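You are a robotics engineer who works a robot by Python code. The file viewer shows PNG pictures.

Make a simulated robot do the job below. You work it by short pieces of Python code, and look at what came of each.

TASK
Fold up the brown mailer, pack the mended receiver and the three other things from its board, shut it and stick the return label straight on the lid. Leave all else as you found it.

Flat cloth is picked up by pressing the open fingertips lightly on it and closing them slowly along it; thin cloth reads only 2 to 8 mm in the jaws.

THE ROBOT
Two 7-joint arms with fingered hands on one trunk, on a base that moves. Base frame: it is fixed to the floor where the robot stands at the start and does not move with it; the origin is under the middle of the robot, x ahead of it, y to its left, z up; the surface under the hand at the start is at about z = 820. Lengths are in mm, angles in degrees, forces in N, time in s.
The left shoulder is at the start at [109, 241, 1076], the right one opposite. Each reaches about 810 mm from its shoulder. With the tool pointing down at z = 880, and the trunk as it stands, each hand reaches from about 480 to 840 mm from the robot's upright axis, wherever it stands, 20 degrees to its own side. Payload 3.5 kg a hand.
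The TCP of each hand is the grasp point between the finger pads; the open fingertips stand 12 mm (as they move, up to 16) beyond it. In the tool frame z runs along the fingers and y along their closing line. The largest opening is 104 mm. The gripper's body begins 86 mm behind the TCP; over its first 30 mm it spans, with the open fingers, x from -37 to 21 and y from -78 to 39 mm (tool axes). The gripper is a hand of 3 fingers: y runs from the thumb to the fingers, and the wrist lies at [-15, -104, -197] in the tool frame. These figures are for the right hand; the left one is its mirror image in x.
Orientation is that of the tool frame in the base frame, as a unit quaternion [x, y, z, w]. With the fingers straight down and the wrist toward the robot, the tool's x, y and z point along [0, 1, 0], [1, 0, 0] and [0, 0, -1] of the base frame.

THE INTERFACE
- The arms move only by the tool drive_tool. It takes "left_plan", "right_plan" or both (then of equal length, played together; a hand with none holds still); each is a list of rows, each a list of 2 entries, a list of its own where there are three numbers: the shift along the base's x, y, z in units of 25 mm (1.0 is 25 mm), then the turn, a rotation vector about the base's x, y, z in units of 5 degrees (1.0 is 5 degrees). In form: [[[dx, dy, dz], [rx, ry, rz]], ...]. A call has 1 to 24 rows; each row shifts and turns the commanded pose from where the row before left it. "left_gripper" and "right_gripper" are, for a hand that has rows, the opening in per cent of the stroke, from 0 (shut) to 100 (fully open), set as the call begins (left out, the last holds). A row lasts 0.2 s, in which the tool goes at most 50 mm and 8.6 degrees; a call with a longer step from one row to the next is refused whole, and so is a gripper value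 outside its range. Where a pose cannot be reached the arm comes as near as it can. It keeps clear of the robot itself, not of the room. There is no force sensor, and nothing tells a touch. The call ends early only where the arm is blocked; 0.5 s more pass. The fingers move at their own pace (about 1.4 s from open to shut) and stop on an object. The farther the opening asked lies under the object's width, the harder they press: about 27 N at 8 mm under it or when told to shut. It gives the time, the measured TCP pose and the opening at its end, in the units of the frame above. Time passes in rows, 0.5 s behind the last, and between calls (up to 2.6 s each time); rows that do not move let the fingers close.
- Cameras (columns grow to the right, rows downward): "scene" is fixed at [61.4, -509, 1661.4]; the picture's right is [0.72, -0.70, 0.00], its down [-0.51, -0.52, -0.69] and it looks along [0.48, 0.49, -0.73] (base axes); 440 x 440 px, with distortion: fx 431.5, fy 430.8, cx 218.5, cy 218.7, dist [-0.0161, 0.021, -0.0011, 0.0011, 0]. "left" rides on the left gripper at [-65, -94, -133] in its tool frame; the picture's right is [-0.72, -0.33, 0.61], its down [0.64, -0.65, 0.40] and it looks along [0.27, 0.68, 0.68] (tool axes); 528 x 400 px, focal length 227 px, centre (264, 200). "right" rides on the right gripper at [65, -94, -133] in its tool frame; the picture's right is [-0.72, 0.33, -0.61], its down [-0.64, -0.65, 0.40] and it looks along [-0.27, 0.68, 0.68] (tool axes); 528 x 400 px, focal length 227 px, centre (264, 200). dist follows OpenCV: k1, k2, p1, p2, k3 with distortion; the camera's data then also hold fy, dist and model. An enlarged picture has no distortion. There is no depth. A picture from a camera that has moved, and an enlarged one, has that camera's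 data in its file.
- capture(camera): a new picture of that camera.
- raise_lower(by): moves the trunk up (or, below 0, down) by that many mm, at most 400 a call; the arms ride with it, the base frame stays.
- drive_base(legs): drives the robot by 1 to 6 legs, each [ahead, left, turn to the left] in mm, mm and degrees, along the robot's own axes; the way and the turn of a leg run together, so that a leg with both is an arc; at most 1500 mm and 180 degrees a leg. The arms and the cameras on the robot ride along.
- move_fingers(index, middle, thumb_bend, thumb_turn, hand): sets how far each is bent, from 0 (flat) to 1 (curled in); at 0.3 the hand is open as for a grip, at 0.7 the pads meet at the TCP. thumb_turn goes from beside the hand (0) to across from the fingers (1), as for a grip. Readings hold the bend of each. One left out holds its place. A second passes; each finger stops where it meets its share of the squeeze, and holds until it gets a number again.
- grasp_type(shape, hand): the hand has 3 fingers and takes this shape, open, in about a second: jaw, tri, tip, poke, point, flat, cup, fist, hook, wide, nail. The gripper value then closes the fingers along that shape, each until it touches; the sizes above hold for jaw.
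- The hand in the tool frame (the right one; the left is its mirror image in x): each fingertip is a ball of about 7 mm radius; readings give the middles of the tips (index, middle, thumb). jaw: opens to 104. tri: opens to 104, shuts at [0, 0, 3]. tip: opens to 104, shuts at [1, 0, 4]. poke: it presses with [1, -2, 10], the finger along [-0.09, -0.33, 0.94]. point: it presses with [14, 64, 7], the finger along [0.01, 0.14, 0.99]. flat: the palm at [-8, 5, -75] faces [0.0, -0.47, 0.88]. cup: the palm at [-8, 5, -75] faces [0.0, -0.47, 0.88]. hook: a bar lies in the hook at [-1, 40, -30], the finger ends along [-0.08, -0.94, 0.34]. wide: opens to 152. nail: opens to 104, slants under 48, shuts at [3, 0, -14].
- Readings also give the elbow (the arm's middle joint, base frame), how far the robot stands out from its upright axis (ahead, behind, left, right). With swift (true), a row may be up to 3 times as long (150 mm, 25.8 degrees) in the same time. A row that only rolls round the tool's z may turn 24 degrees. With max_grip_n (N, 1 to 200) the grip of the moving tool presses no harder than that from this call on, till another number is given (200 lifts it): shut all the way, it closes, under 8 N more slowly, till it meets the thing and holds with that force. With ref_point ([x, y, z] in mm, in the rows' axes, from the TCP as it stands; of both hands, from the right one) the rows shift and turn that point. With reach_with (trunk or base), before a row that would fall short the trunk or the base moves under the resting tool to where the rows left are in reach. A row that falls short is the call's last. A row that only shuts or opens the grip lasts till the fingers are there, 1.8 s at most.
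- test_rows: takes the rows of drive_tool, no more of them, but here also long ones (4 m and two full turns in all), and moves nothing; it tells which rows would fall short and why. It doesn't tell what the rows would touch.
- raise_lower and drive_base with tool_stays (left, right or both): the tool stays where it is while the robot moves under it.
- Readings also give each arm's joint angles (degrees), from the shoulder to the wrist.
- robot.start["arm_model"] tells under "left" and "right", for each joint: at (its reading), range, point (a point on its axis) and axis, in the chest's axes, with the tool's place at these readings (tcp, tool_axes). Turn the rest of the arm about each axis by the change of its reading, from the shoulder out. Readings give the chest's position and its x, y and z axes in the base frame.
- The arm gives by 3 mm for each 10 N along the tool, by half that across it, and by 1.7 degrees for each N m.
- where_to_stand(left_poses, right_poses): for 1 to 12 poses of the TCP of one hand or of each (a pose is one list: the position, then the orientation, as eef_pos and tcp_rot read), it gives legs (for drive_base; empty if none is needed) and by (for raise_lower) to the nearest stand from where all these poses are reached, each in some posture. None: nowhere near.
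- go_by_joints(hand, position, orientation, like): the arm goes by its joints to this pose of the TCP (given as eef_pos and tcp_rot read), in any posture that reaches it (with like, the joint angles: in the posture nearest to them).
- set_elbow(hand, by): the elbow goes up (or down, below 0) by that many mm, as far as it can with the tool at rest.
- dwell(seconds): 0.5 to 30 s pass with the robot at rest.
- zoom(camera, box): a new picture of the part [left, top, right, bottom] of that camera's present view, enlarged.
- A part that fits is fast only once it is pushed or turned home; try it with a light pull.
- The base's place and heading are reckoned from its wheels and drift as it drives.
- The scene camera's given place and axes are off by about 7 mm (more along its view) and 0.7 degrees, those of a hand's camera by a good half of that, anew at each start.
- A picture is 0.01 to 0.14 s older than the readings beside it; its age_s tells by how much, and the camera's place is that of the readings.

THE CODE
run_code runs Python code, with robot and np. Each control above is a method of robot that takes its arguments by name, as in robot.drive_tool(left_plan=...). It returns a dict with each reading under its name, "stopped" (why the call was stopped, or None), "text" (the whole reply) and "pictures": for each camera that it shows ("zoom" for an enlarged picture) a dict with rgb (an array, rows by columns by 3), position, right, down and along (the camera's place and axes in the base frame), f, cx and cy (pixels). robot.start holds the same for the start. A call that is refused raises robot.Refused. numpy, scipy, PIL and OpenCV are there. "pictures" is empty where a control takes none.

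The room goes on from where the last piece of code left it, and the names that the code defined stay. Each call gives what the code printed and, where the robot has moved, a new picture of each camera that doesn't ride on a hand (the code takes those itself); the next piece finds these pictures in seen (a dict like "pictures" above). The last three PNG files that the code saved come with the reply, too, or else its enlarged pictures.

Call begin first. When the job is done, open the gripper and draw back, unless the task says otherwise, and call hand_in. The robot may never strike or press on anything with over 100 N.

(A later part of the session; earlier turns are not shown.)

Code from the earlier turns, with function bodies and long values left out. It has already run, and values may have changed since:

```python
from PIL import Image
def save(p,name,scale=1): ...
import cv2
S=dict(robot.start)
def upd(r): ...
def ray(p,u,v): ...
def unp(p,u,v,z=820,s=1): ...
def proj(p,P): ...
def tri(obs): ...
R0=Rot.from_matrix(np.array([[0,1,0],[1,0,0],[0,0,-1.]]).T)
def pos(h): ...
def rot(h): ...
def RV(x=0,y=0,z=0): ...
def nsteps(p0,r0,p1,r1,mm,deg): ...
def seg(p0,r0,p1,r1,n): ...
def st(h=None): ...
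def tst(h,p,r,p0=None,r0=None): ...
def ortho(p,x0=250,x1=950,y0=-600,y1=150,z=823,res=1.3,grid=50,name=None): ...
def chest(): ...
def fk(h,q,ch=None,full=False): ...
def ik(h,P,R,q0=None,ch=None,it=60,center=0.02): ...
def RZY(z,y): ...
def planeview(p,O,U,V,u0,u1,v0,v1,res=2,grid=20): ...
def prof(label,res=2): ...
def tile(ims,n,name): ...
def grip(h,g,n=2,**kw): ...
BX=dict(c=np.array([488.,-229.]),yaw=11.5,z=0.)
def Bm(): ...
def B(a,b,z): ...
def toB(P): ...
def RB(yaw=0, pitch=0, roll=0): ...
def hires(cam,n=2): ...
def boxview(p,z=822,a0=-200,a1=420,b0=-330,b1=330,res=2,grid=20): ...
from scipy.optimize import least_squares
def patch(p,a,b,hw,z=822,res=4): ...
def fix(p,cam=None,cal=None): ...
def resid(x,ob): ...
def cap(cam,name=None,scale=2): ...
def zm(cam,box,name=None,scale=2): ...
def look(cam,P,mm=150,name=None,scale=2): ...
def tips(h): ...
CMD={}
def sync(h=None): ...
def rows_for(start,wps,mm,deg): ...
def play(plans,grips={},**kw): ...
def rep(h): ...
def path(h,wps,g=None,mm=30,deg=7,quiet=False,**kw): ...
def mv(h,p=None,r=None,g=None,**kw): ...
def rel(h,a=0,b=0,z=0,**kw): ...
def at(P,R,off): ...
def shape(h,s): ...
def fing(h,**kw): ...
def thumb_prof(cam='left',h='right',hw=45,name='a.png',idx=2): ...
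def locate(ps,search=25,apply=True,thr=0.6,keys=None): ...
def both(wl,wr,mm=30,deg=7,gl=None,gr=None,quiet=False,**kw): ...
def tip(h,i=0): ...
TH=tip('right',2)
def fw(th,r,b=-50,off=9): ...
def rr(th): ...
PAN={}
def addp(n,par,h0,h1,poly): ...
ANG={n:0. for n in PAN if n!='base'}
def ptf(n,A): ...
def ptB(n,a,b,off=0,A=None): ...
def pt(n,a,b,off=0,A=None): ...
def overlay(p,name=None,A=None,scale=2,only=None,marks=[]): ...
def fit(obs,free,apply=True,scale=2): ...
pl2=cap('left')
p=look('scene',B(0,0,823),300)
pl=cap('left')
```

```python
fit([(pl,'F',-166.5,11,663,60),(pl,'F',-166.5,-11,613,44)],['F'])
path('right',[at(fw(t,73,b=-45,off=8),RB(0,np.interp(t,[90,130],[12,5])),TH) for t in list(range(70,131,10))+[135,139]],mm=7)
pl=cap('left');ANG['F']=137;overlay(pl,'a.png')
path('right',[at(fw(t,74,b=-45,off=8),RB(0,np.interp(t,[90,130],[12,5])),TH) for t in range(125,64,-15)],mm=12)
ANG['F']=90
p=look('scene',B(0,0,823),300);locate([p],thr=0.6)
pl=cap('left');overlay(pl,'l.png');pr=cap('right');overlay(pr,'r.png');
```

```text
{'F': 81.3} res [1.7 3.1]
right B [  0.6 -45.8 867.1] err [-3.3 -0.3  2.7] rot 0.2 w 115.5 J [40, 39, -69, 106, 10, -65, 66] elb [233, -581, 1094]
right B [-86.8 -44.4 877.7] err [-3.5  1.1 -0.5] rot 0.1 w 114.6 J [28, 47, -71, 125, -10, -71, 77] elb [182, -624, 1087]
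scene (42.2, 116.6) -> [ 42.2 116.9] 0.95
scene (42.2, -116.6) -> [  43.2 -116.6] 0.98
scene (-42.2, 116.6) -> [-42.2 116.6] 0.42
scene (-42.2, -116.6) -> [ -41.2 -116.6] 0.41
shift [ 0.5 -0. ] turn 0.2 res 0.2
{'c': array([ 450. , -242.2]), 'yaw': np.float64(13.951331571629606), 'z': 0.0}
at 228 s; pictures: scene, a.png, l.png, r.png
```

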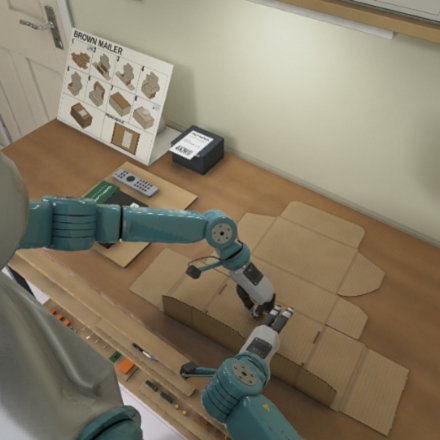

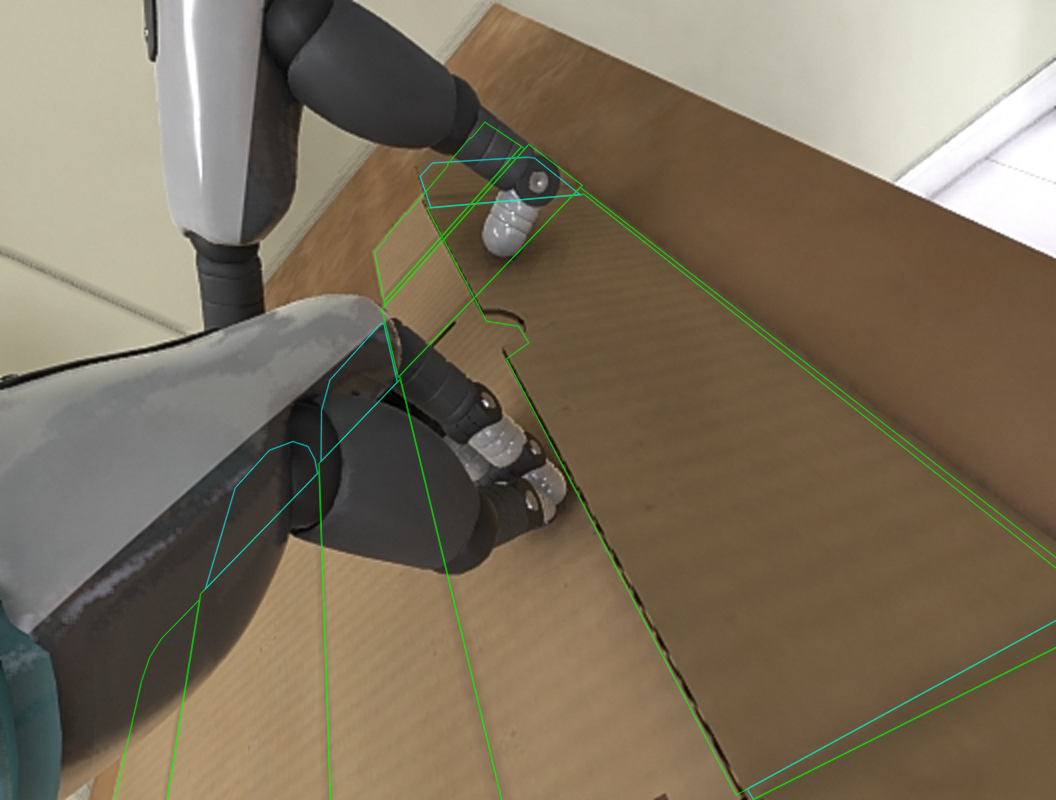

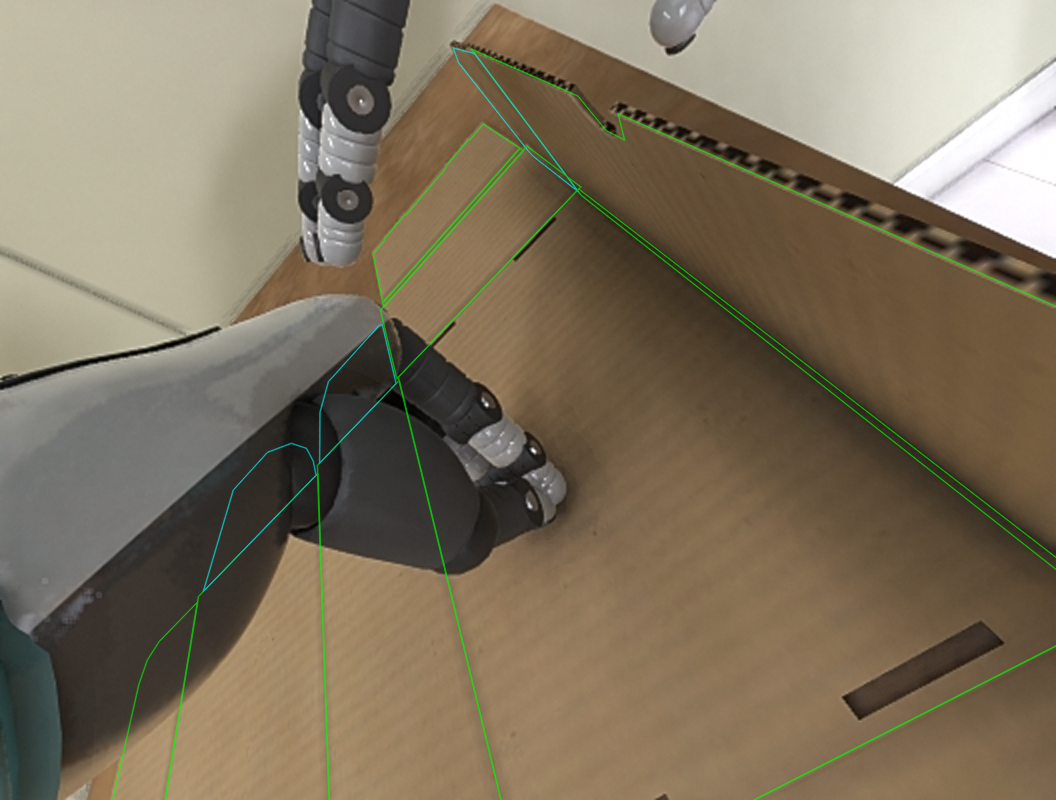

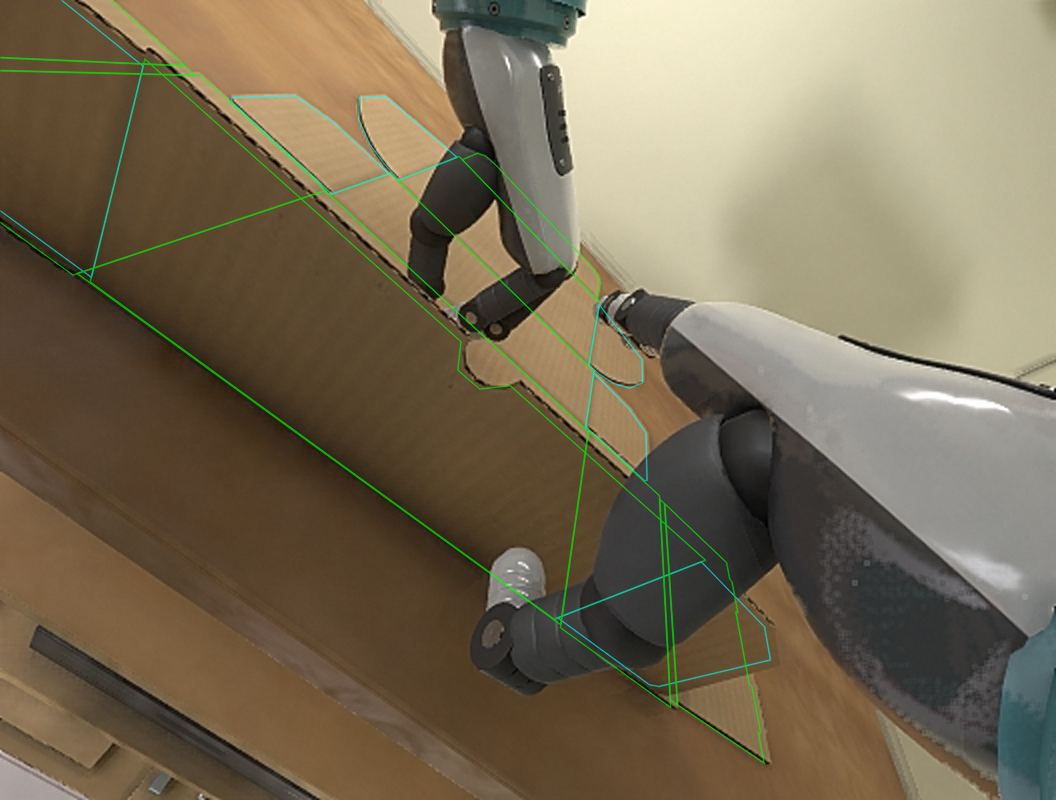

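```python
def ptf(n,A):
    if n=='base': return RV(A['ra'],A['rb'],A['rz']).as_matrix(),np.array([A['da'],A['db'],823.5+A['dz']])
    P=PAN[n];Rp,tp=ptf(P['par'],A);Rh=cv2.Rodrigues((P['h1']-P['h0'])*np.radians(A[n]))[0]
    return Rp@Rh,tp+Rp@(P['h0']-Rh@P['h0'])
import inspect
def overlay(p,name=None,A=None,scale=2,only=None,marks=[]):
    A=A or ANG;im=cv2.resize(np.ascontiguousarray(p['rgb']).astype(np.uint8),None,fx=scale,fy=scale,interpolation=cv2.INTER_CUBIC);ov=im.copy()
    for n,P in PAN.items():
        if only and n not in only: continue
        Rm,t=ptf(n,A);W=np.array([B(*(Rm@q+t)) for q in P['poly']])
        for i in range(len(W)):
            L=np.linspace(W[i],W[(i+1)%len(W)],8);L=L[(L-p['position'])@p['along']>25]
            if len(L)>1: cv2.polylines(ov,[np.clip(((proj(p,L)+.5)*scale-.5)*16,-1e6,1e6).astype(np.int32)],False,(0,255,255) if n[0] in 'ed' else (0,255,0),1,cv2.LINE_AA,4)
    for m_ in marks: cv2.circle(ov,tuple(((proj(p,m_)+.5)*scale-.5).astype(int).tolist()),4,(255,0,0),1)
    im=cv2.addWeighted(im,.45,ov,.55,0)
    if name: Image.fromarray(im).save(name)
    return im
def fit(obs,free,apply=True,scale=2):
    def f(x):
        A=dict(ANG);A.update(zip(free,x))
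        for n in 'LR':
            if 'i'+n in free and 's'+n not in free: A['s'+n]=A['i'+n]
        r=[]
        for p,n,a,b,u,v in obs:
            X=pt(n,a,b,0,A);r+=list(((proj(p,X)+.5)*scale-.5-[u,v])/scale*((X-p['position'])@p['along'])/p['f'])
        f.A=A;return np.r_[r,0.002*(x-x0)]
    x0=np.array([ANG[k] for k in free],float);s=least_squares(f,x0);r=f(s.x)
    print({k:round(float(v),1) for k,v in zip(free,s.x)},'res',np.linalg.norm(r[:2*len(obs)].reshape(-1,2),axis=1))
    if apply: ANG.update(f.A)
def commit():
    BX['c']=B(ANG['da'],ANG['db'],0)[:2];BX['yaw']+=ANG['rz'];ANG.update(da=0.,db=0.,rz=0.);print(BX,'T',toT(B(0,0,0))[:2],BX['yaw']-TY)
fit([(pl,'F',-166.5,11,612,112),(pl,'F',-166.5,-11,570,93)],['F'])
TY=9.65;TO=np.array([-26.4,-206.8,0])
def T(X,Y,z): return RV(z=TY).apply([X,Y,z])+TO
def toT(P): return RV(z=-TY).apply(np.array(P)-TO)
def RT(yaw=0,pitch=0,roll=0): return RV(z=TY+yaw)*RV(y=-pitch)*RV(x=roll)*R0
def chest_at(z):
    x=np.interp(z,[1081,1228.6,1291,1400],[89,39,21,0]);t=np.interp(z,[1081,1228.6,1291,1400],[14.4,6.3,4,1])
    h=S['robot x, y, heading'];Rz=RV(z=h[2]);return Rz.apply([x,0,z])+[h[0],h[1],0],(Rz*RV(y=t)).as_matrix()
def kw_(th,r,b=0,off=11):
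    t=np.radians(th);return B(79+r*np.cos(t)+off*np.sin(t),b,823.5+r*np.sin(t)-off*np.cos(t))
print(toT(B(0,0,0)))
HK=np.array([-1,36,-12.])
keep=dict(BX)
for Xc,Yc,psi in [(385,-110,-20),(400,-100,-30)]:
  BX.update(c=T(Xc,Yc,0)[:2],yaw=TY+psi)
  for cz in [1150,1228]:
    print(Xc,Yc,psi,cz);q0=[70,30,-80,70,40,-50,60]
    for th,yaw,pit in [(5,0,10),(30,0,10),(60,0,10),(90,20,10),(115,45,10),(138,60,0)]:
        P,R=at(kw_(th,308),RB(yaw,pit),HK);q=ik('right',P,R,q0,chest_at(cz));q0=q[0];print('  ',th,toT(P),q[0],'%.0f %.0f m%.0f'%q[1:4],toT(q[4][3]),toT(q[4][5]))
    q=ik('left',B(40,20,830),RB(-45),[70,20,-80,70,60,-50,0],chest_at(cz));print('  hold',q[0],'%.0f %.0f m%.0f'%q[1:4])
BX.update(keep)
```

```text
{'F': 91.6} res [0.2 0.5]
[ 463.8 -114.8    0. ]
385 -110 -20 1150
   5 [ 717.4 -229.9  821.3] [ 76.8  23.5 -75.5  62.7  24.8 -61.9  70.4] 0 0 m47 [ 346.3 -340.5 1036.9] [ 583.5 -197.2  997.4]
   30 [ 684.  -217.8  949.9] [ 87.2  30.6 -73.   83.1  33.5 -80.9  69.3] 0 0 m34 [ 347.8 -375.4 1091.2] [ 550.  -185.1 1126. ]
   60 [ 581.9 -180.6 1066.7] [108.9  35.8 -81.8 107.4  52.8 -98.6  83.8] 0 0 m16 [ 337.2 -399.  1187.8] [ 447.9 -147.9 1242.8]
   90 [ 436.2 -139.8 1113.4] [127.5  43.7 -82.9 135.3  74.8 -94.7  89.4] 0 0 m9 [ 289.2 -432.7 1256.8] [ 299.1 -154.9 1289.6]
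   115 [ 315.6 -109.1 1089.2] [138.4  45.1 -83.  144.   94.9 -78.4  78.2] 26 8 m0 [ 260.8 -437.9 1291.8] [ 238.6 -159.1 1300.3]
   138 [ 222.8  -83.6 1025.8] [143.9  26.4 -90.4 144.  105.8 -66.8  77.8] 48 15 m0 [ 286.1 -353.1 1340.2] [ 215.4  -92.  1268.2]
  hold [ 71.5  12.2 -80.9 101.5  48.4 -63.1  23.5] 0 0 m35
385 -110 -20 1228
   5 [ 717.4 -229.9  821.3] [ 69.8   7.7 -76.2  27.6  23.9 -41.   66.2] 0 0 m26 [ 328.9 -258.2 1096.6] [ 583.5 -197.2  997.5]
   30 [ 684.  -217.8  949.9] [ 75.3  25.1 -72.7  70.2  26.5 -70.   68.8] 0 0 m45 [ 322.8 -348.3 1131.8] [ 550.  -185.1 1126. ]
   60 [ 581.9 -180.6 1066.7] [ 88.5  34.  -76.7 103.7  38.5 -95.2  81. ] 0 0 m20 [ 317.2 -390.9 1195.9] [ 447.9 -147.9 1242.8]
   90 [ 436.2 -139.8 1113.4] [104.8  43.9 -83.4 137.1  56.1 -95.   89.3] 0 0 m7 [ 286.7 -433.3 1263.8] [ 299.1 -154.9 1289.6]
   115 [ 315.6 -109.1 1089.2] [116.4  44.3 -90.5 144.   74.2 -76.5  77.7] 34 11 m0 [ 274.3 -434.7 1306.4] [ 261.5 -155.2 1298.6]
   138 [ 222.8  -83.6 1025.8] [112.   27.  -97.1 144.   77.5 -73.2  78.4] 50 16 m0 [ 325.8 -356.9 1298.5] [ 238.3  -95.7 1248.9]
  hold [ 60.3  10.  -82.6  87.1  46.3 -52.3  14. ] 0 0 m33
400 -100 -30 1150
   5 [ 706.6 -275.8  821.3] [ 76.2  26.9 -74.8  64.7  23.1 -67.9  77. ] 0 0 m47 [ 339.3 -357.3 1036.8] [ 580.3 -220.4  997.4]
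   30 [ 675.8 -258.1  949.9] [ 87.4  33.1 -73.3  83.9  32.3 -86.4  75.6] 0 0 m29 [ 341.9 -387.4 1093.3] [ 549.5 -202.6 1126. ]
   60 [ 581.6 -203.7 1066.7] [ 111.9   35.6  -85.9  105.5   54.3 -102.7   91.3] 0 0 m12 [ 335.8 -397.6 1199.7] [ 455.4 -148.2 1242.8]
   90 [ 445.3 -138.2 1113.4] [132.9  38.2 -89.7 131.8  76.3 -97.8  99.7] 0 0 m12 [ 294.6 -408.8 1282.4] [ 307.6 -129.3 1289.6]
   115 [ 331.8  -87.1 1089.2] [139.2  34.2 -84.5 144.   88.5 -85.8  97.5] 16 5 m0 [ 285.5 -390.4 1313.9] [ 225.2 -118.6 1285.5]
   138 [ 244.9  -45.9 1025.8] [139.2  15.9 -86.7 144.   94.8 -76.2 100.9] 28 9 m0 [ 312.6 -300.4 1333.4] [ 192.9  -62.  1248.7]
  hold [ 73.   12.2 -79.7  95.2  59.9 -59.    5.7] 0 0 m35
400 -100 -30 1228
   5 [ 706.6 -275.8  821.3] [ 68.9  12.3 -75.3  32.7  20.3 -48.5  74.9] 0 0 m31 [ 324.9 -282.5 1093.6] [ 580.3 -220.4  997.4]
   30 [ 675.8 -258.1  949.9] [ 74.8  27.3 -71.8  71.1  24.5 -76.   75.1] 0 0 m39 [ 317.8 -359.5 1131.2] [ 549.5 -202.6 1126. ]
   60 [ 581.6 -203.7 1066.7] [  90.1   33.7  -78.7  101.7   38.8 -100.6   87.9] 0 0 m14 [ 318.8 -389.2 1202.4] [ 455.4 -148.2 1242.8]
   90 [ 445.3 -138.2 1113.4] [111.   38.2 -90.3 133.3  58.4 -99.1 100.8] 0 0 m11 [ 299.4 -409.1 1289.9] [ 307.6 -129.3 1289.6]
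   115 [ 331.8  -87.1 1089.2] [119.3  31.4 -94.  144.   68.3 -86.8  99.5] 23 7 m0 [ 304.8 -377.9 1330.3] [ 239.8 -109.2 1286.7]
   138 [ 244.9  -45.9 1025.8] [114.3  13.8 -98.5 144.   69.8 -82.2 102.9] 31 10 m0 [ 341.  -289.9 1314.3] [ 202.4  -58.6 1239.3]
  hold [ 62.4   8.9 -81.5  79.8  60.4 -49.6  -6.3] 0 0 m32
at 228 s; pictures: none, as the robot has not moved
```

```python
rel('left',z=130,quiet=True)
path('right',[(CMD['right'][0]+Bm().apply([-20,0,60]),CMD['right'][1]),(B(-60,-200,980),RB(20,5))])
r=upd(robot.raise_lower(by=-100));sync();print(S['chest position'],toB(pos('left')),toB(pos('right')))
```

```text
right B [ -62.9 -200.2  979.5] err [-2.9 -0.2 -0.5] rot 0.5 w 114.4 J [46, 81, -64, 122, 54, -36, 27] elb [155, -721, 1243]
[17.7, -201.0, 1190.8] [ 19.6  28.4 861.2] [ -62.5 -199.5  881. ]
at 233 s; pictures: scene
```

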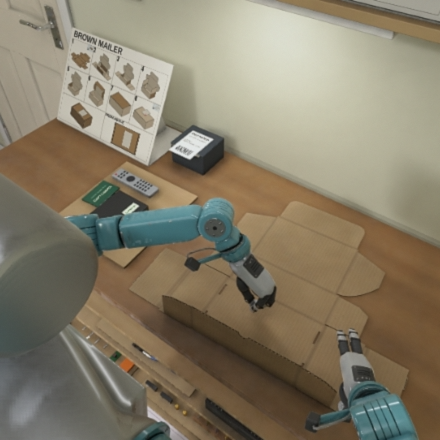

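```python
rel('right',z=100);rel('left',z=110)
shape('right','jaw');grip('right',0);grip('left',50)
def fl(ph,b=35,h=64):
    t=np.radians(ph);return B(79-157.5*np.cos(t)+h*np.sin(t),b,823.5+157.5*np.sin(t)+h*np.cos(t))
q0=None
for ph in [0,20,42]:
    q=ik('left',fl(ph),RB(0,12-0.7*ph),q0);q0=q[0];print(ph,q[:4],toT(q[4][5]))
for yaw in [90,100,110]:
    q=ik('right',B(102,-20,829),RB(yaw));print(yaw,q[:4],q[4][3])
```

```text
right B [ -62.4 -200.   979.1] err [ 0.1 -0.5 -1.9] rot 0.1 w 114.4 J [38, 90, -35, 132, 72, -47, 24] elb [148, -727, 1187]
left B [ 19.8  29.4 971. ] err [ 0.2  1.  -0.2] rot 0.0 w 0.1 J [70, 4, -53, 82, 70, -82, -24] elb [274, 84, 1062]
0 (array([  30.1,  -10.1,  -68. ,  108.8,  -31.8, -108.3,   59.5]), np.float64(4.1771211433283125e-13), np.float64(6.856805965181481e-14), 6.732937963969107) [ 239.   -81.5 1058.7]
20 (array([  34.2,  -22.2,  -48.3,  104. ,  -25.6, -115. ,   42.2]), np.float64(3.4224270219716276e-13), np.float64(7.54877599752364e-14), 0.0) [ 315.8  -75.8 1138.2]
42 (array([  53.6,  -23. ,  -34.1,   83.6,   -3.6, -115. ,   42.8]), np.float64(19.86626836596064), np.float64(3.8900367464668264), 0.0) [ 429.5  -64.1 1181.3]
90 (array([ 68. ,  17.3, -55.4,  48.3,  88.8, -77.4, -77. ]), np.float64(2.3437142008433856e-13), np.float64(2.2369628745635535e-14), 37.621522972743676) [ 345.8 -461.5 1055.5]
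100 (array([ 72.1,  11.8, -56.9,  35.7,  91.1, -83.3, -91.1]), np.float64(2.428351918216984e-13), np.float64(2.1134653883745198e-14), 31.701985689975174) [ 354.6 -431.2 1072.2]
110 (array([  79.9,   -0.4,  -56.6,    7.5,   89.5,  -89.2, -112.9]), np.float64(2.198349666560094), np.float64(0.26231879121544116), 5.453174029714709) [ 359.  -365.2 1110.3]
at 244 s; pictures: scene
```

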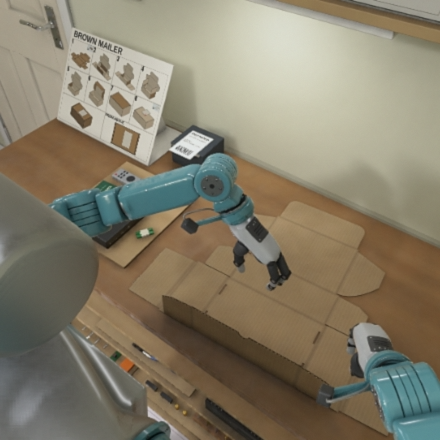

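```python
for b,yaw in [(85,0),(85,-15),(100,-15)]:
  q0=None
  for ph in [0,20,40]:
    R=Bm()*RV(y=-(10-0.6*ph))*RV(z=yaw)*R0
    q=ik('left',fl(ph,b),R,q0);q0=q[0];print(b,yaw,ph,q[0],'%.0f %.0f m%.0f'%q[1:4],toT(q[4][5]),toT(q[4][3]))
```

```text
85 0 0 [  26.2   -3.6  -63.2  119.2  -30.7 -109.2   53.8] 0 0 m6 [ 241.3  -31.2 1063.6] [173.4 191.9 908.7]
85 0 20 [  27.4  -20.4  -42.6  114.5  -30.7 -115.    31.2] 0 0 m0 [ 312.1  -25.9 1138.2] [178.1 113.4 935.8]
85 0 40 [  39.7  -23.   -29.   102.3  -19.2 -115.    28. ] 19 6 m0 [ 393.8   -9.2 1167.6] [230.9 105.1 970.7]
85 -15 0 [  35.9    5.4  -68.3  123.6  -13.8 -106.2   53.9] 0 0 m9 [ 246.6   -4.2 1064.9] [219.5 237.6 926.6]
85 -15 20 [  55.2    5.8  -62.2  118.3   18.1 -112.5   62.2] 0 0 m3 [ 317.5    1.1 1138. ] [299.6 240.1 993.3]
85 -15 40 [ 79.9  12.  -69.8 102.1  53.3 -98.5  70.4] 0 0 m17 [ 407.5    7.9 1188.5] [ 357.7  270.4 1105.1]
100 -15 0 [  35.     7.9  -67.3  126.4  -13.3 -106.1   53.2] 0 0 m9 [ 245.5   10.7 1064.9] [215.8 251.3 924.8]
100 -15 20 [  58.2   10.2  -64.5  120.9   22.6 -111.2   66.2] 0 0 m4 [ 316.4   16.1 1138. ] [ 308.2  262.6 1005.6]
100 -15 40 [ 82.   15.6 -72.1 104.6  56.  -96.3  71.7] 0 0 m19 [ 406.3   22.8 1188.5] [ 357.9  288.6 1115.2]
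at 244 s; pictures: none, as the robot has not moved
```

```python
def RL(ph): return Bm()*RV(y=-(10-0.6*ph))*RV(z=-15)*R0
path('left',[(B(-30,110,980),RB(-50,5)),(B(-85,95,950),RL(0))])
path('right',[(B(20,-160,980),RB(50)),(B(100,0,900),RB(98))])
mv('right',B(100,0,828.5),mm=12)
mv('left',fl(0,95),RL(0),mm=12)
overlay(cap('left'),'l.png');overlay(cap('right'),'r.png');
```

```text
left B [-85.9  93.8 947.5] err [-0.9 -1.2 -2.5] rot 0.5 w 50.6 J [74, 10, -87, 131, 21, -115, 89] elb [269, 105, 1064]
right B [100.4  -2.6 898.6] err [ 0.4 -2.6 -1.4] rot 0.4 w 0.3 J [74, 15, -52, 51, 88, -88, -76] elb [361, -451, 1083]
right B [ 99.2   1.8 834.9] err [-0.8  1.8  6.4] rot 0.6 w 0.3 J [70, 11, -52, 40, 86, -83, -86] elb [351, -429, 1061]
left B [-79.1  94.2 886.6] err [-0.6 -0.8 -0.9] rot 0.4 w 50.6 J [69, 13, -94, 126, 13, -106, 91] elb [254, 120, 1038]
at 254 s; pictures: scene, l.png, r.png
```

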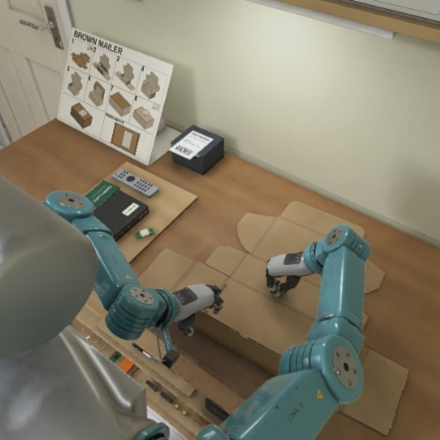

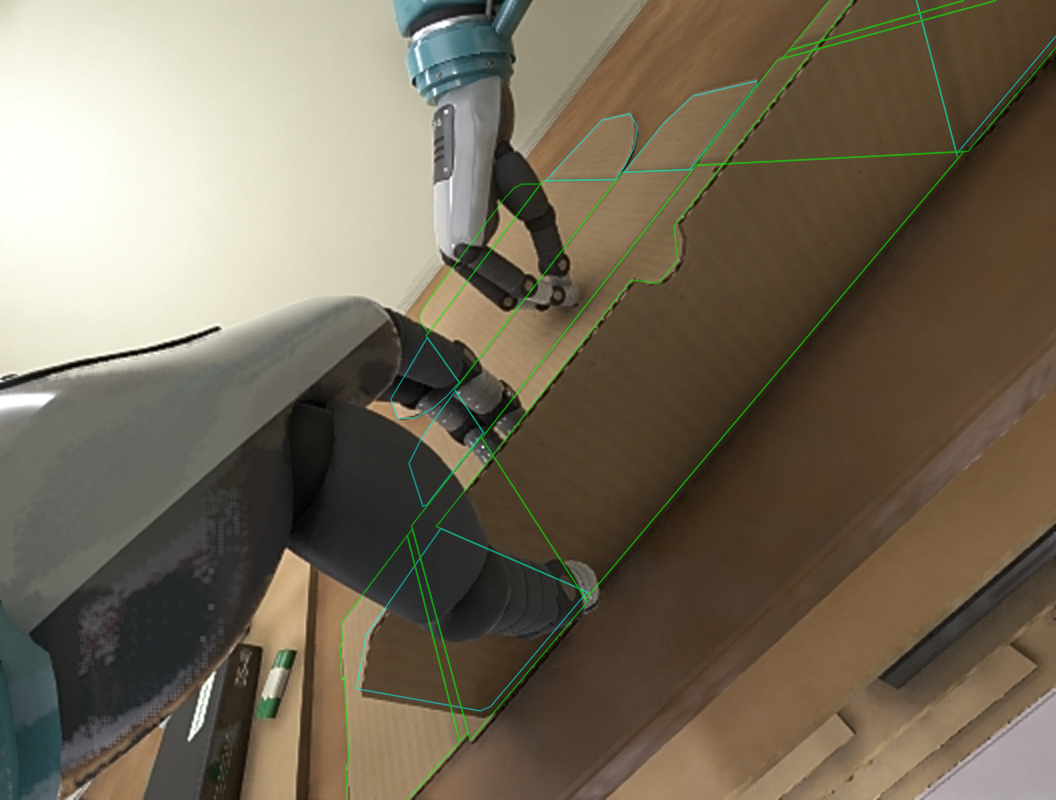

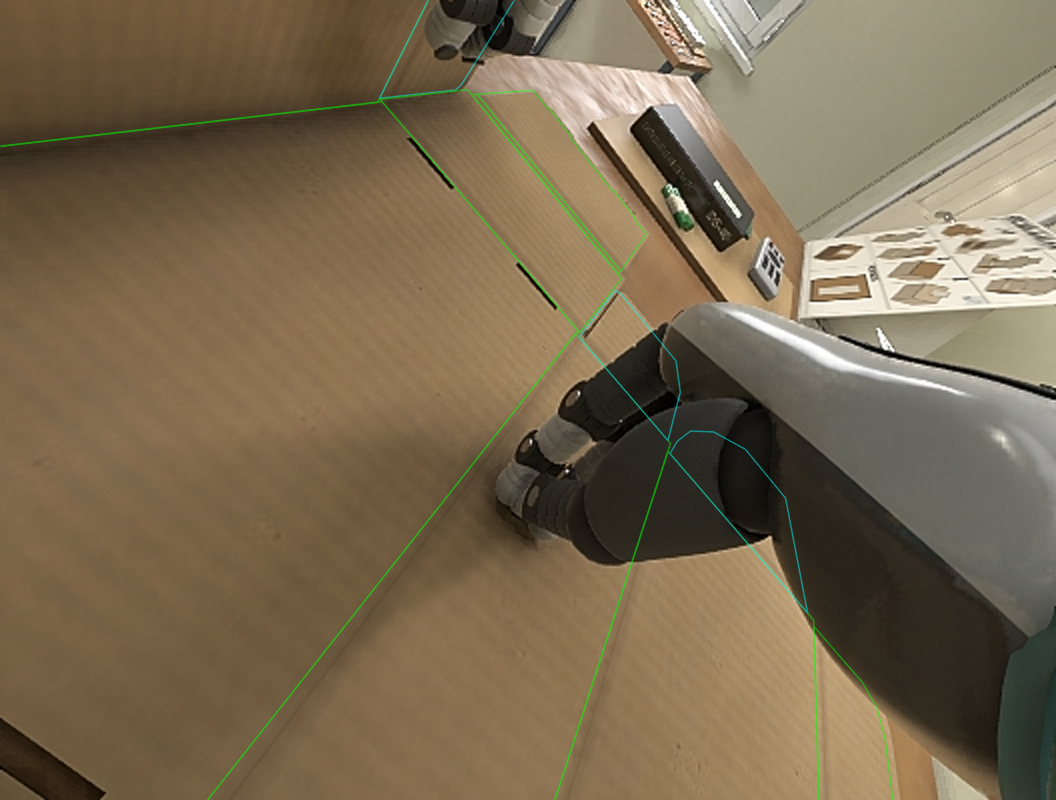

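```python
r=upd(robot.set_elbow(hand='right',by=70));print(toB(S['right_elbow']));rep('right')
grip('left',0,max_grip_n=15);print(S['left_grip_width'])
path('left',[(fl(ph,95),RL(ph)) for ph in [5,10,15,20]],mm=8)
rep('right')
def tilt(ph):
    t=np.radians(ph);return {**ANG,'rb':ph,'K':ph,'da':79-79*np.cos(t),'dz':79*np.sin(t)}
overlay(cap('right'),'r.png',A=tilt(20));overlay(look('scene',B(0,0,850),300),'a.png',A=tilt(20));
```

```text
[-122.8 -165.3 1129.2]
right B [ 99.7   0.3 833.7] err [-0.3  0.3  5.2] rot 0.7 w 0.3 J [88, 14, -112, 40, 144, -65, -94] elb [371, -432, 1129]
0.2
left B [-46.6  97.1 933.7] err [ 0.5  2.1 -3.8] rot 0.6 w 0.2 J [74, 14, -78, 120, 36, -103, 82] elb [268, 129, 1071]
right B [102.    1.2 834.1] err [2.  1.2 5.6] rot 0.5 w 0.3 J [89, 14, -112, 40, 144, -65, -95] elb [374, -436, 1132]
at 260 s; pictures: scene, r.png, a.png
```

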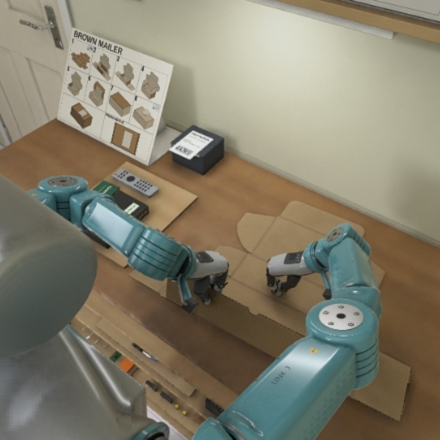

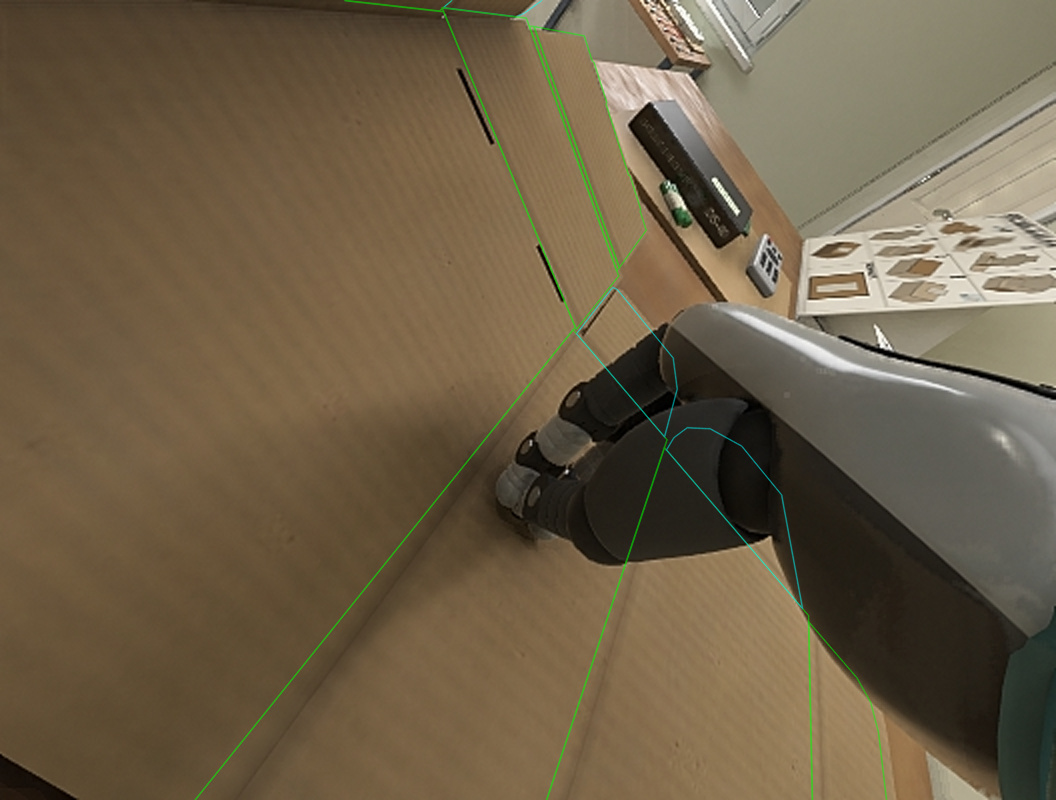

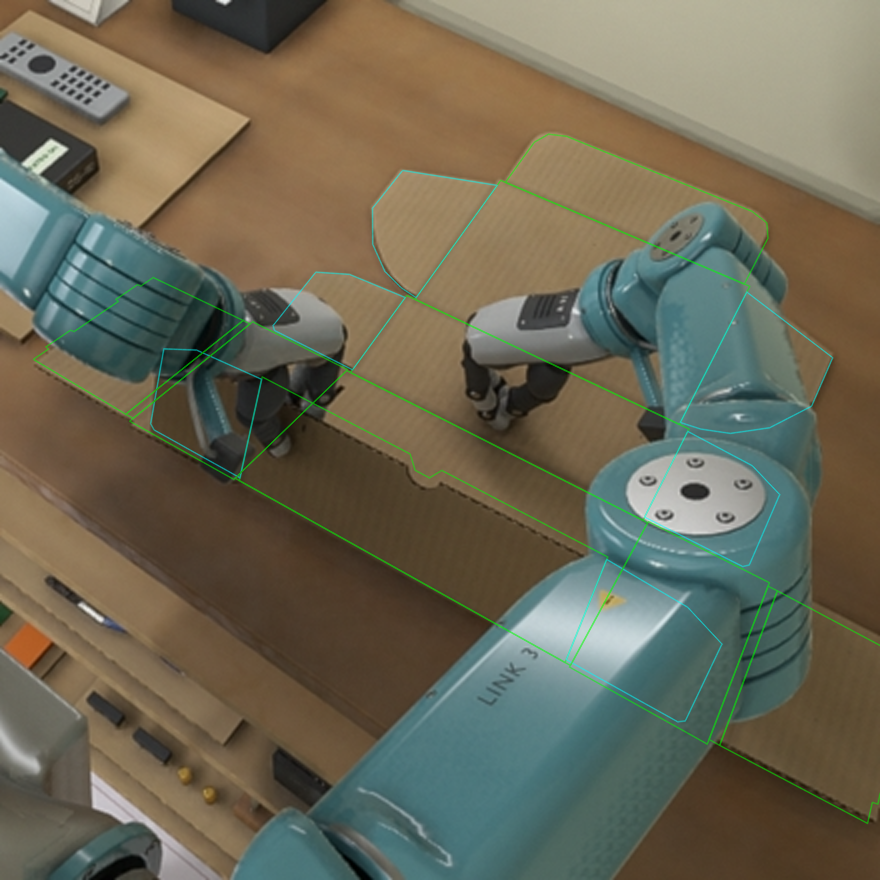

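```python
def RL2(ph): return Bm()*RV(y=-np.interp(ph,[0,20,38],[10,-2,-19]))*RV(z=-15)*R0
path('left',[(fl(ph,95),RL2(ph)) for ph in [25,30,34,38]],mm=8)
rep('right')
overlay(look('scene',B(0,0,850),300),'a.png',A=tilt(37))
path('left',[(fl(ph,95),RL2(ph)) for ph in [30,22]],mm=10)
path('right',[(B(110,-30,900),RB(98)),(B(100,-270,1000),RB(40))])
path('left',[(fl(ph,95),RL2(ph)) for ph in [15,8,3,0.5]],mm=10)
ANG['K']=18
overlay(look('scene',B(60,0,850),320),'b.png');overlay(cap('right'),'r.png');
```

```text
left B [ -5.2  95.8 969.5] err [ 0.5  0.8 -1.4] rot 0.6 w 0.2 J [77, 13, -66, 100, 56, -100, 68] elb [277, 124, 1096]
right B [102.6   1.5 834.3] err [2.6 1.5 5.8] rot 0.5 w 0.3 J [89, 13, -112, 40, 144, -65, -95] elb [374, -436, 1132]
left B [-41.9  95.6 939.9] err [ 1.1  0.6 -1.9] rot 0.5 w 0.2 J [74, 14, -77, 118, 39, -102, 81] elb [265, 129, 1077]
right B [ 101.1 -270.6  999.4] err [ 1.1 -0.6 -0.6] rot 0.5 w 0.3 J [114, 56, -115, 70, 128, -53, -45] elb [294, -640, 1228]
left B [-76.   95.6 887.3] err [ 1.9  0.6 -1.6] rot 0.5 w 0.3 J [68, 13, -94, 125, 13, -105, 90] elb [251, 116, 1040]
at 269 s; pictures: scene, a.png, b.png, r.png
```

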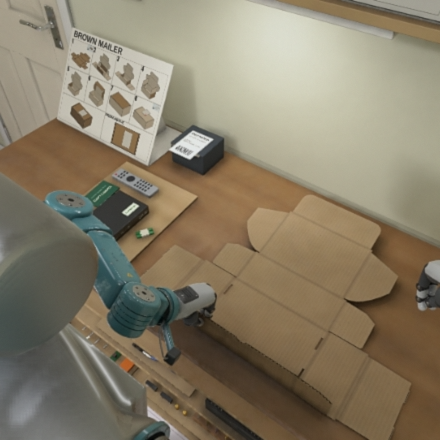

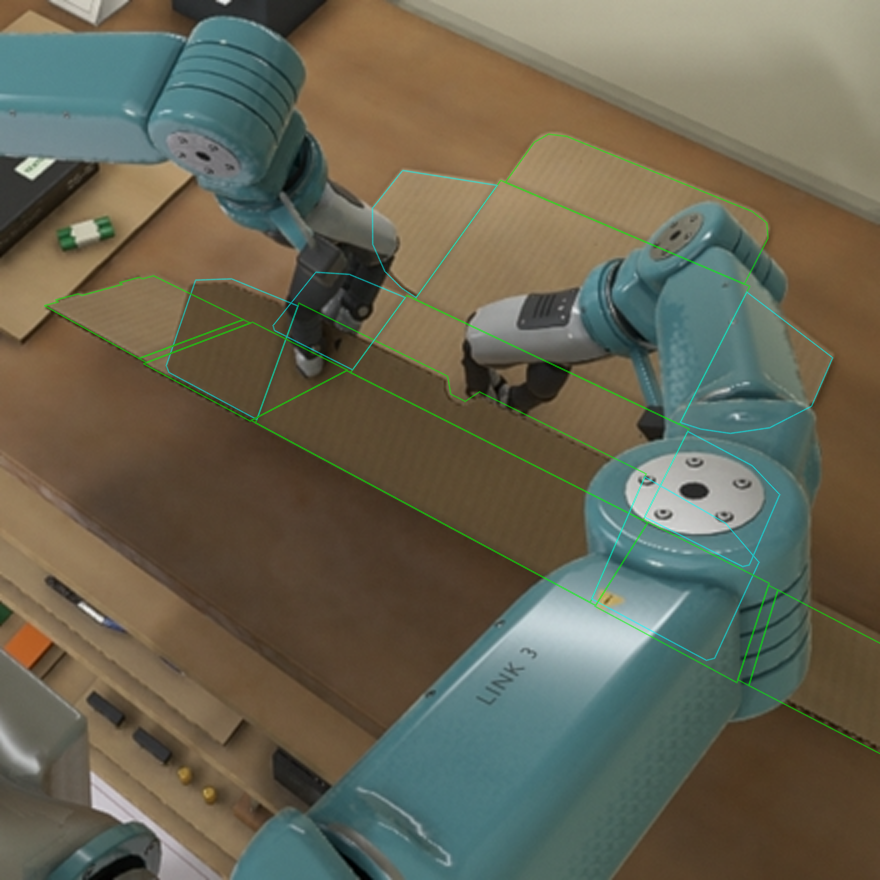

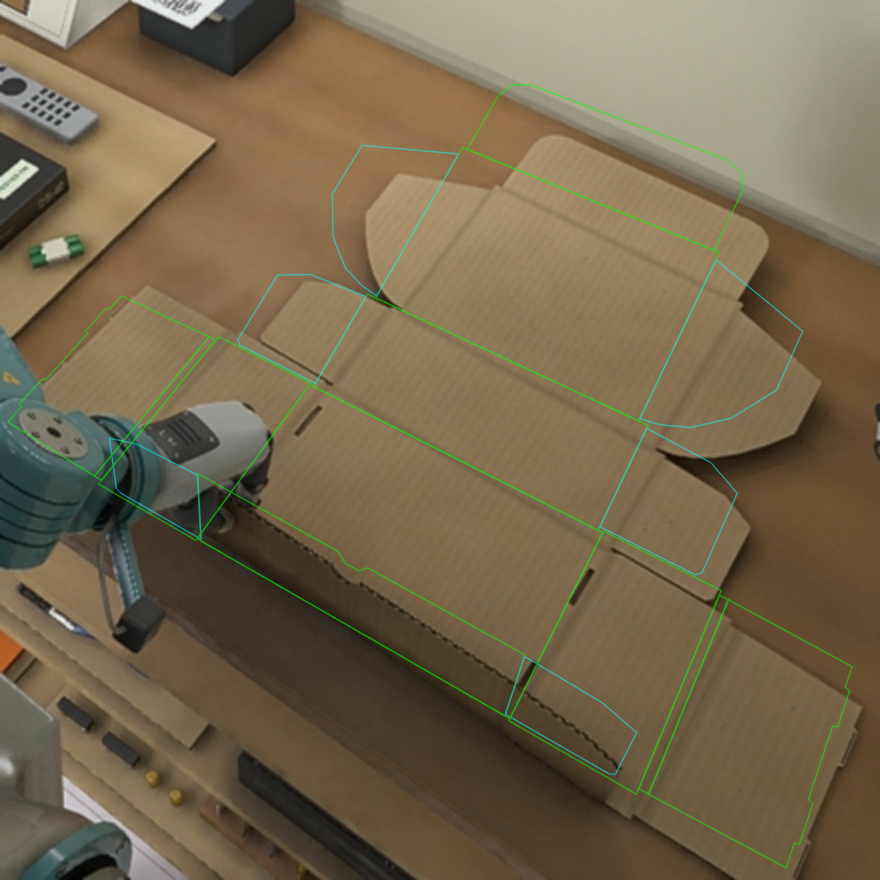

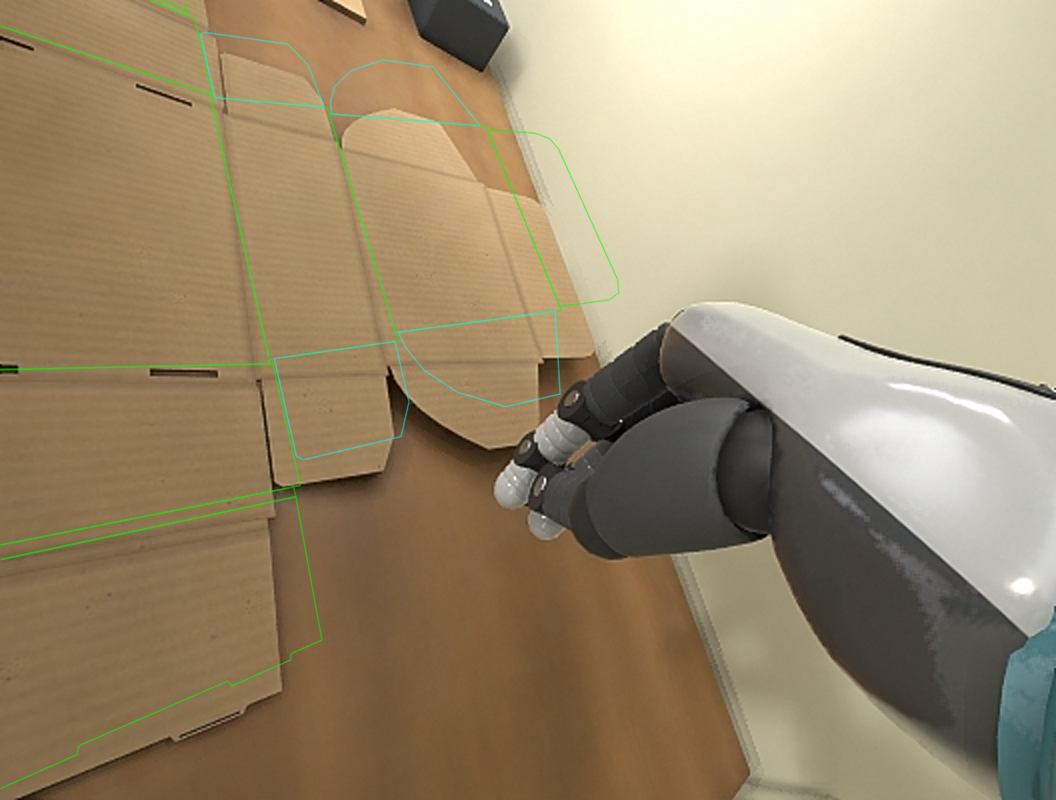

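```python
p=look('scene',B(60,0,850),320);pr=cap('right')
fit([(p,'base',79,-121,613,548),(p,'base',79,121,332,384),(p,'iL',73.5,303,147,287),(p,'iR',73.5,-303,861,707),(pr,'base',79,-121,260,380),(pr,'iR',73.5,-303,282,692),(p,'dR',287.5,-190.5,821,382),(p,'dL',287.5,190.5,400,174),(pr,'dL',287.5,190.5,441,120),(pr,'lid',322,-112,541,362),(pr,'lid',322,112,484,184),(p,'lid',322,112,498,186),(p,'lid',322,-112,743,304),(p,'eKR',149.5,-194.5,750,528),(pr,'eKR',149.5,-194.5,384,472),(p,'eFR',-149,-194.5,620,768)],['da','db','rz','K','lid','F'])
commit()
overlay(p,'a.png');overlay(pr,'r.png');
```

```text
{'da': -1.4, 'db': -8.2, 'rz': -4.2, 'K': 7.9, 'lid': -0.6, 'F': 84.2} res [2.4 2.2 2.  0.7 2.7 4.4 1.  0.3 3.4 1.8 0.6 0.7 0.4 1.3 2.1 2. ]
{'c': array([ 450.6, -250.5]), 'yaw': np.float64(9.783777226063474), 'z': 0.0} T [ 462.9 -123.1] 0.13377722606347398
at 269 s; pictures: a.png, r.png
```

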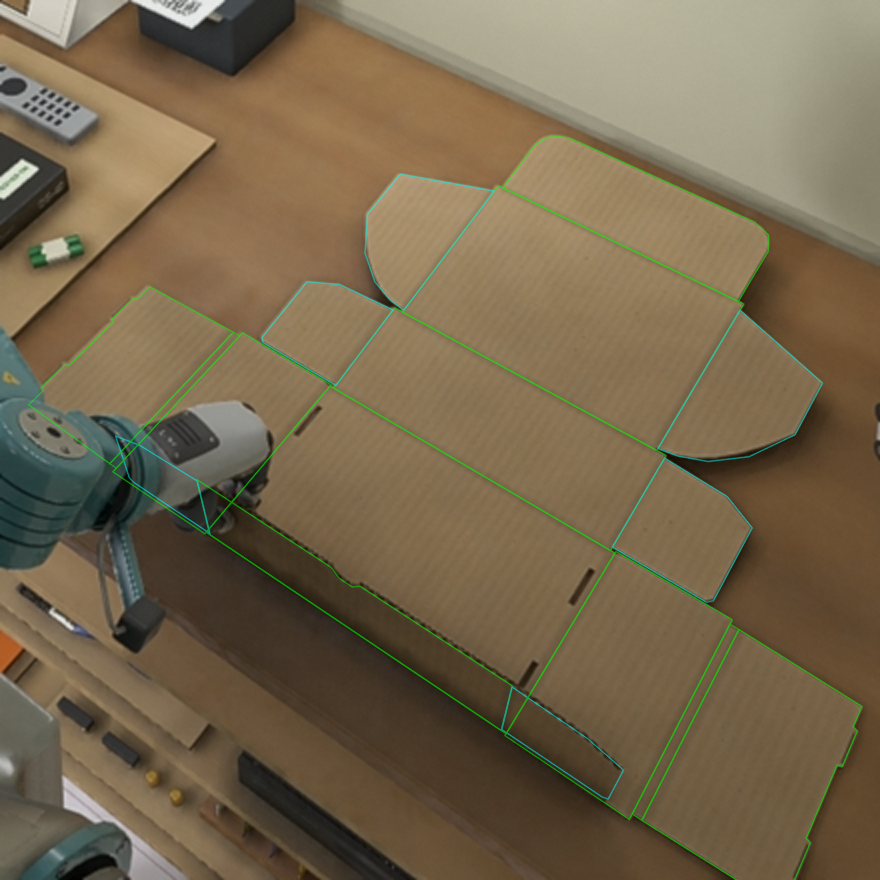

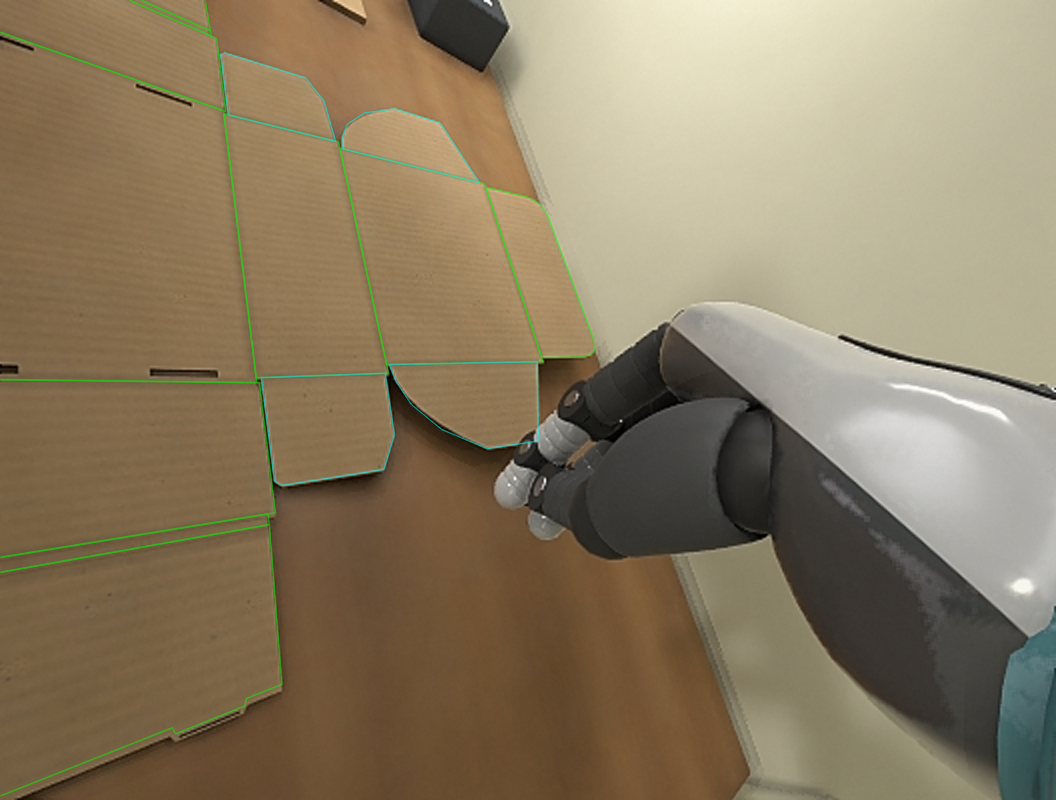

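```python
grip('left',0,max_grip_n=27)
print(toT(pos('left')))
mv('left',T(368,6,886),RT(-35,5),mm=4,deg=2)
BX.update(c=T(418,-110,0)[:2],yaw=TY-17)
p=look('scene',B(60,0,850),320);overlay(p,'a.png');pr=cap('right');overlay(pr,'r.png');
```

```text
[380.7 -25.1 887.3]
left B [-92.1 129.5 885.7] err [ 2.6  0.2 -0.3] rot 0.4 w 0.2 J [74, 31, -94, 134, 23, -78, 73] elb [226, 206, 1074]
at 273 s; pictures: scene, a.png, r.png
```

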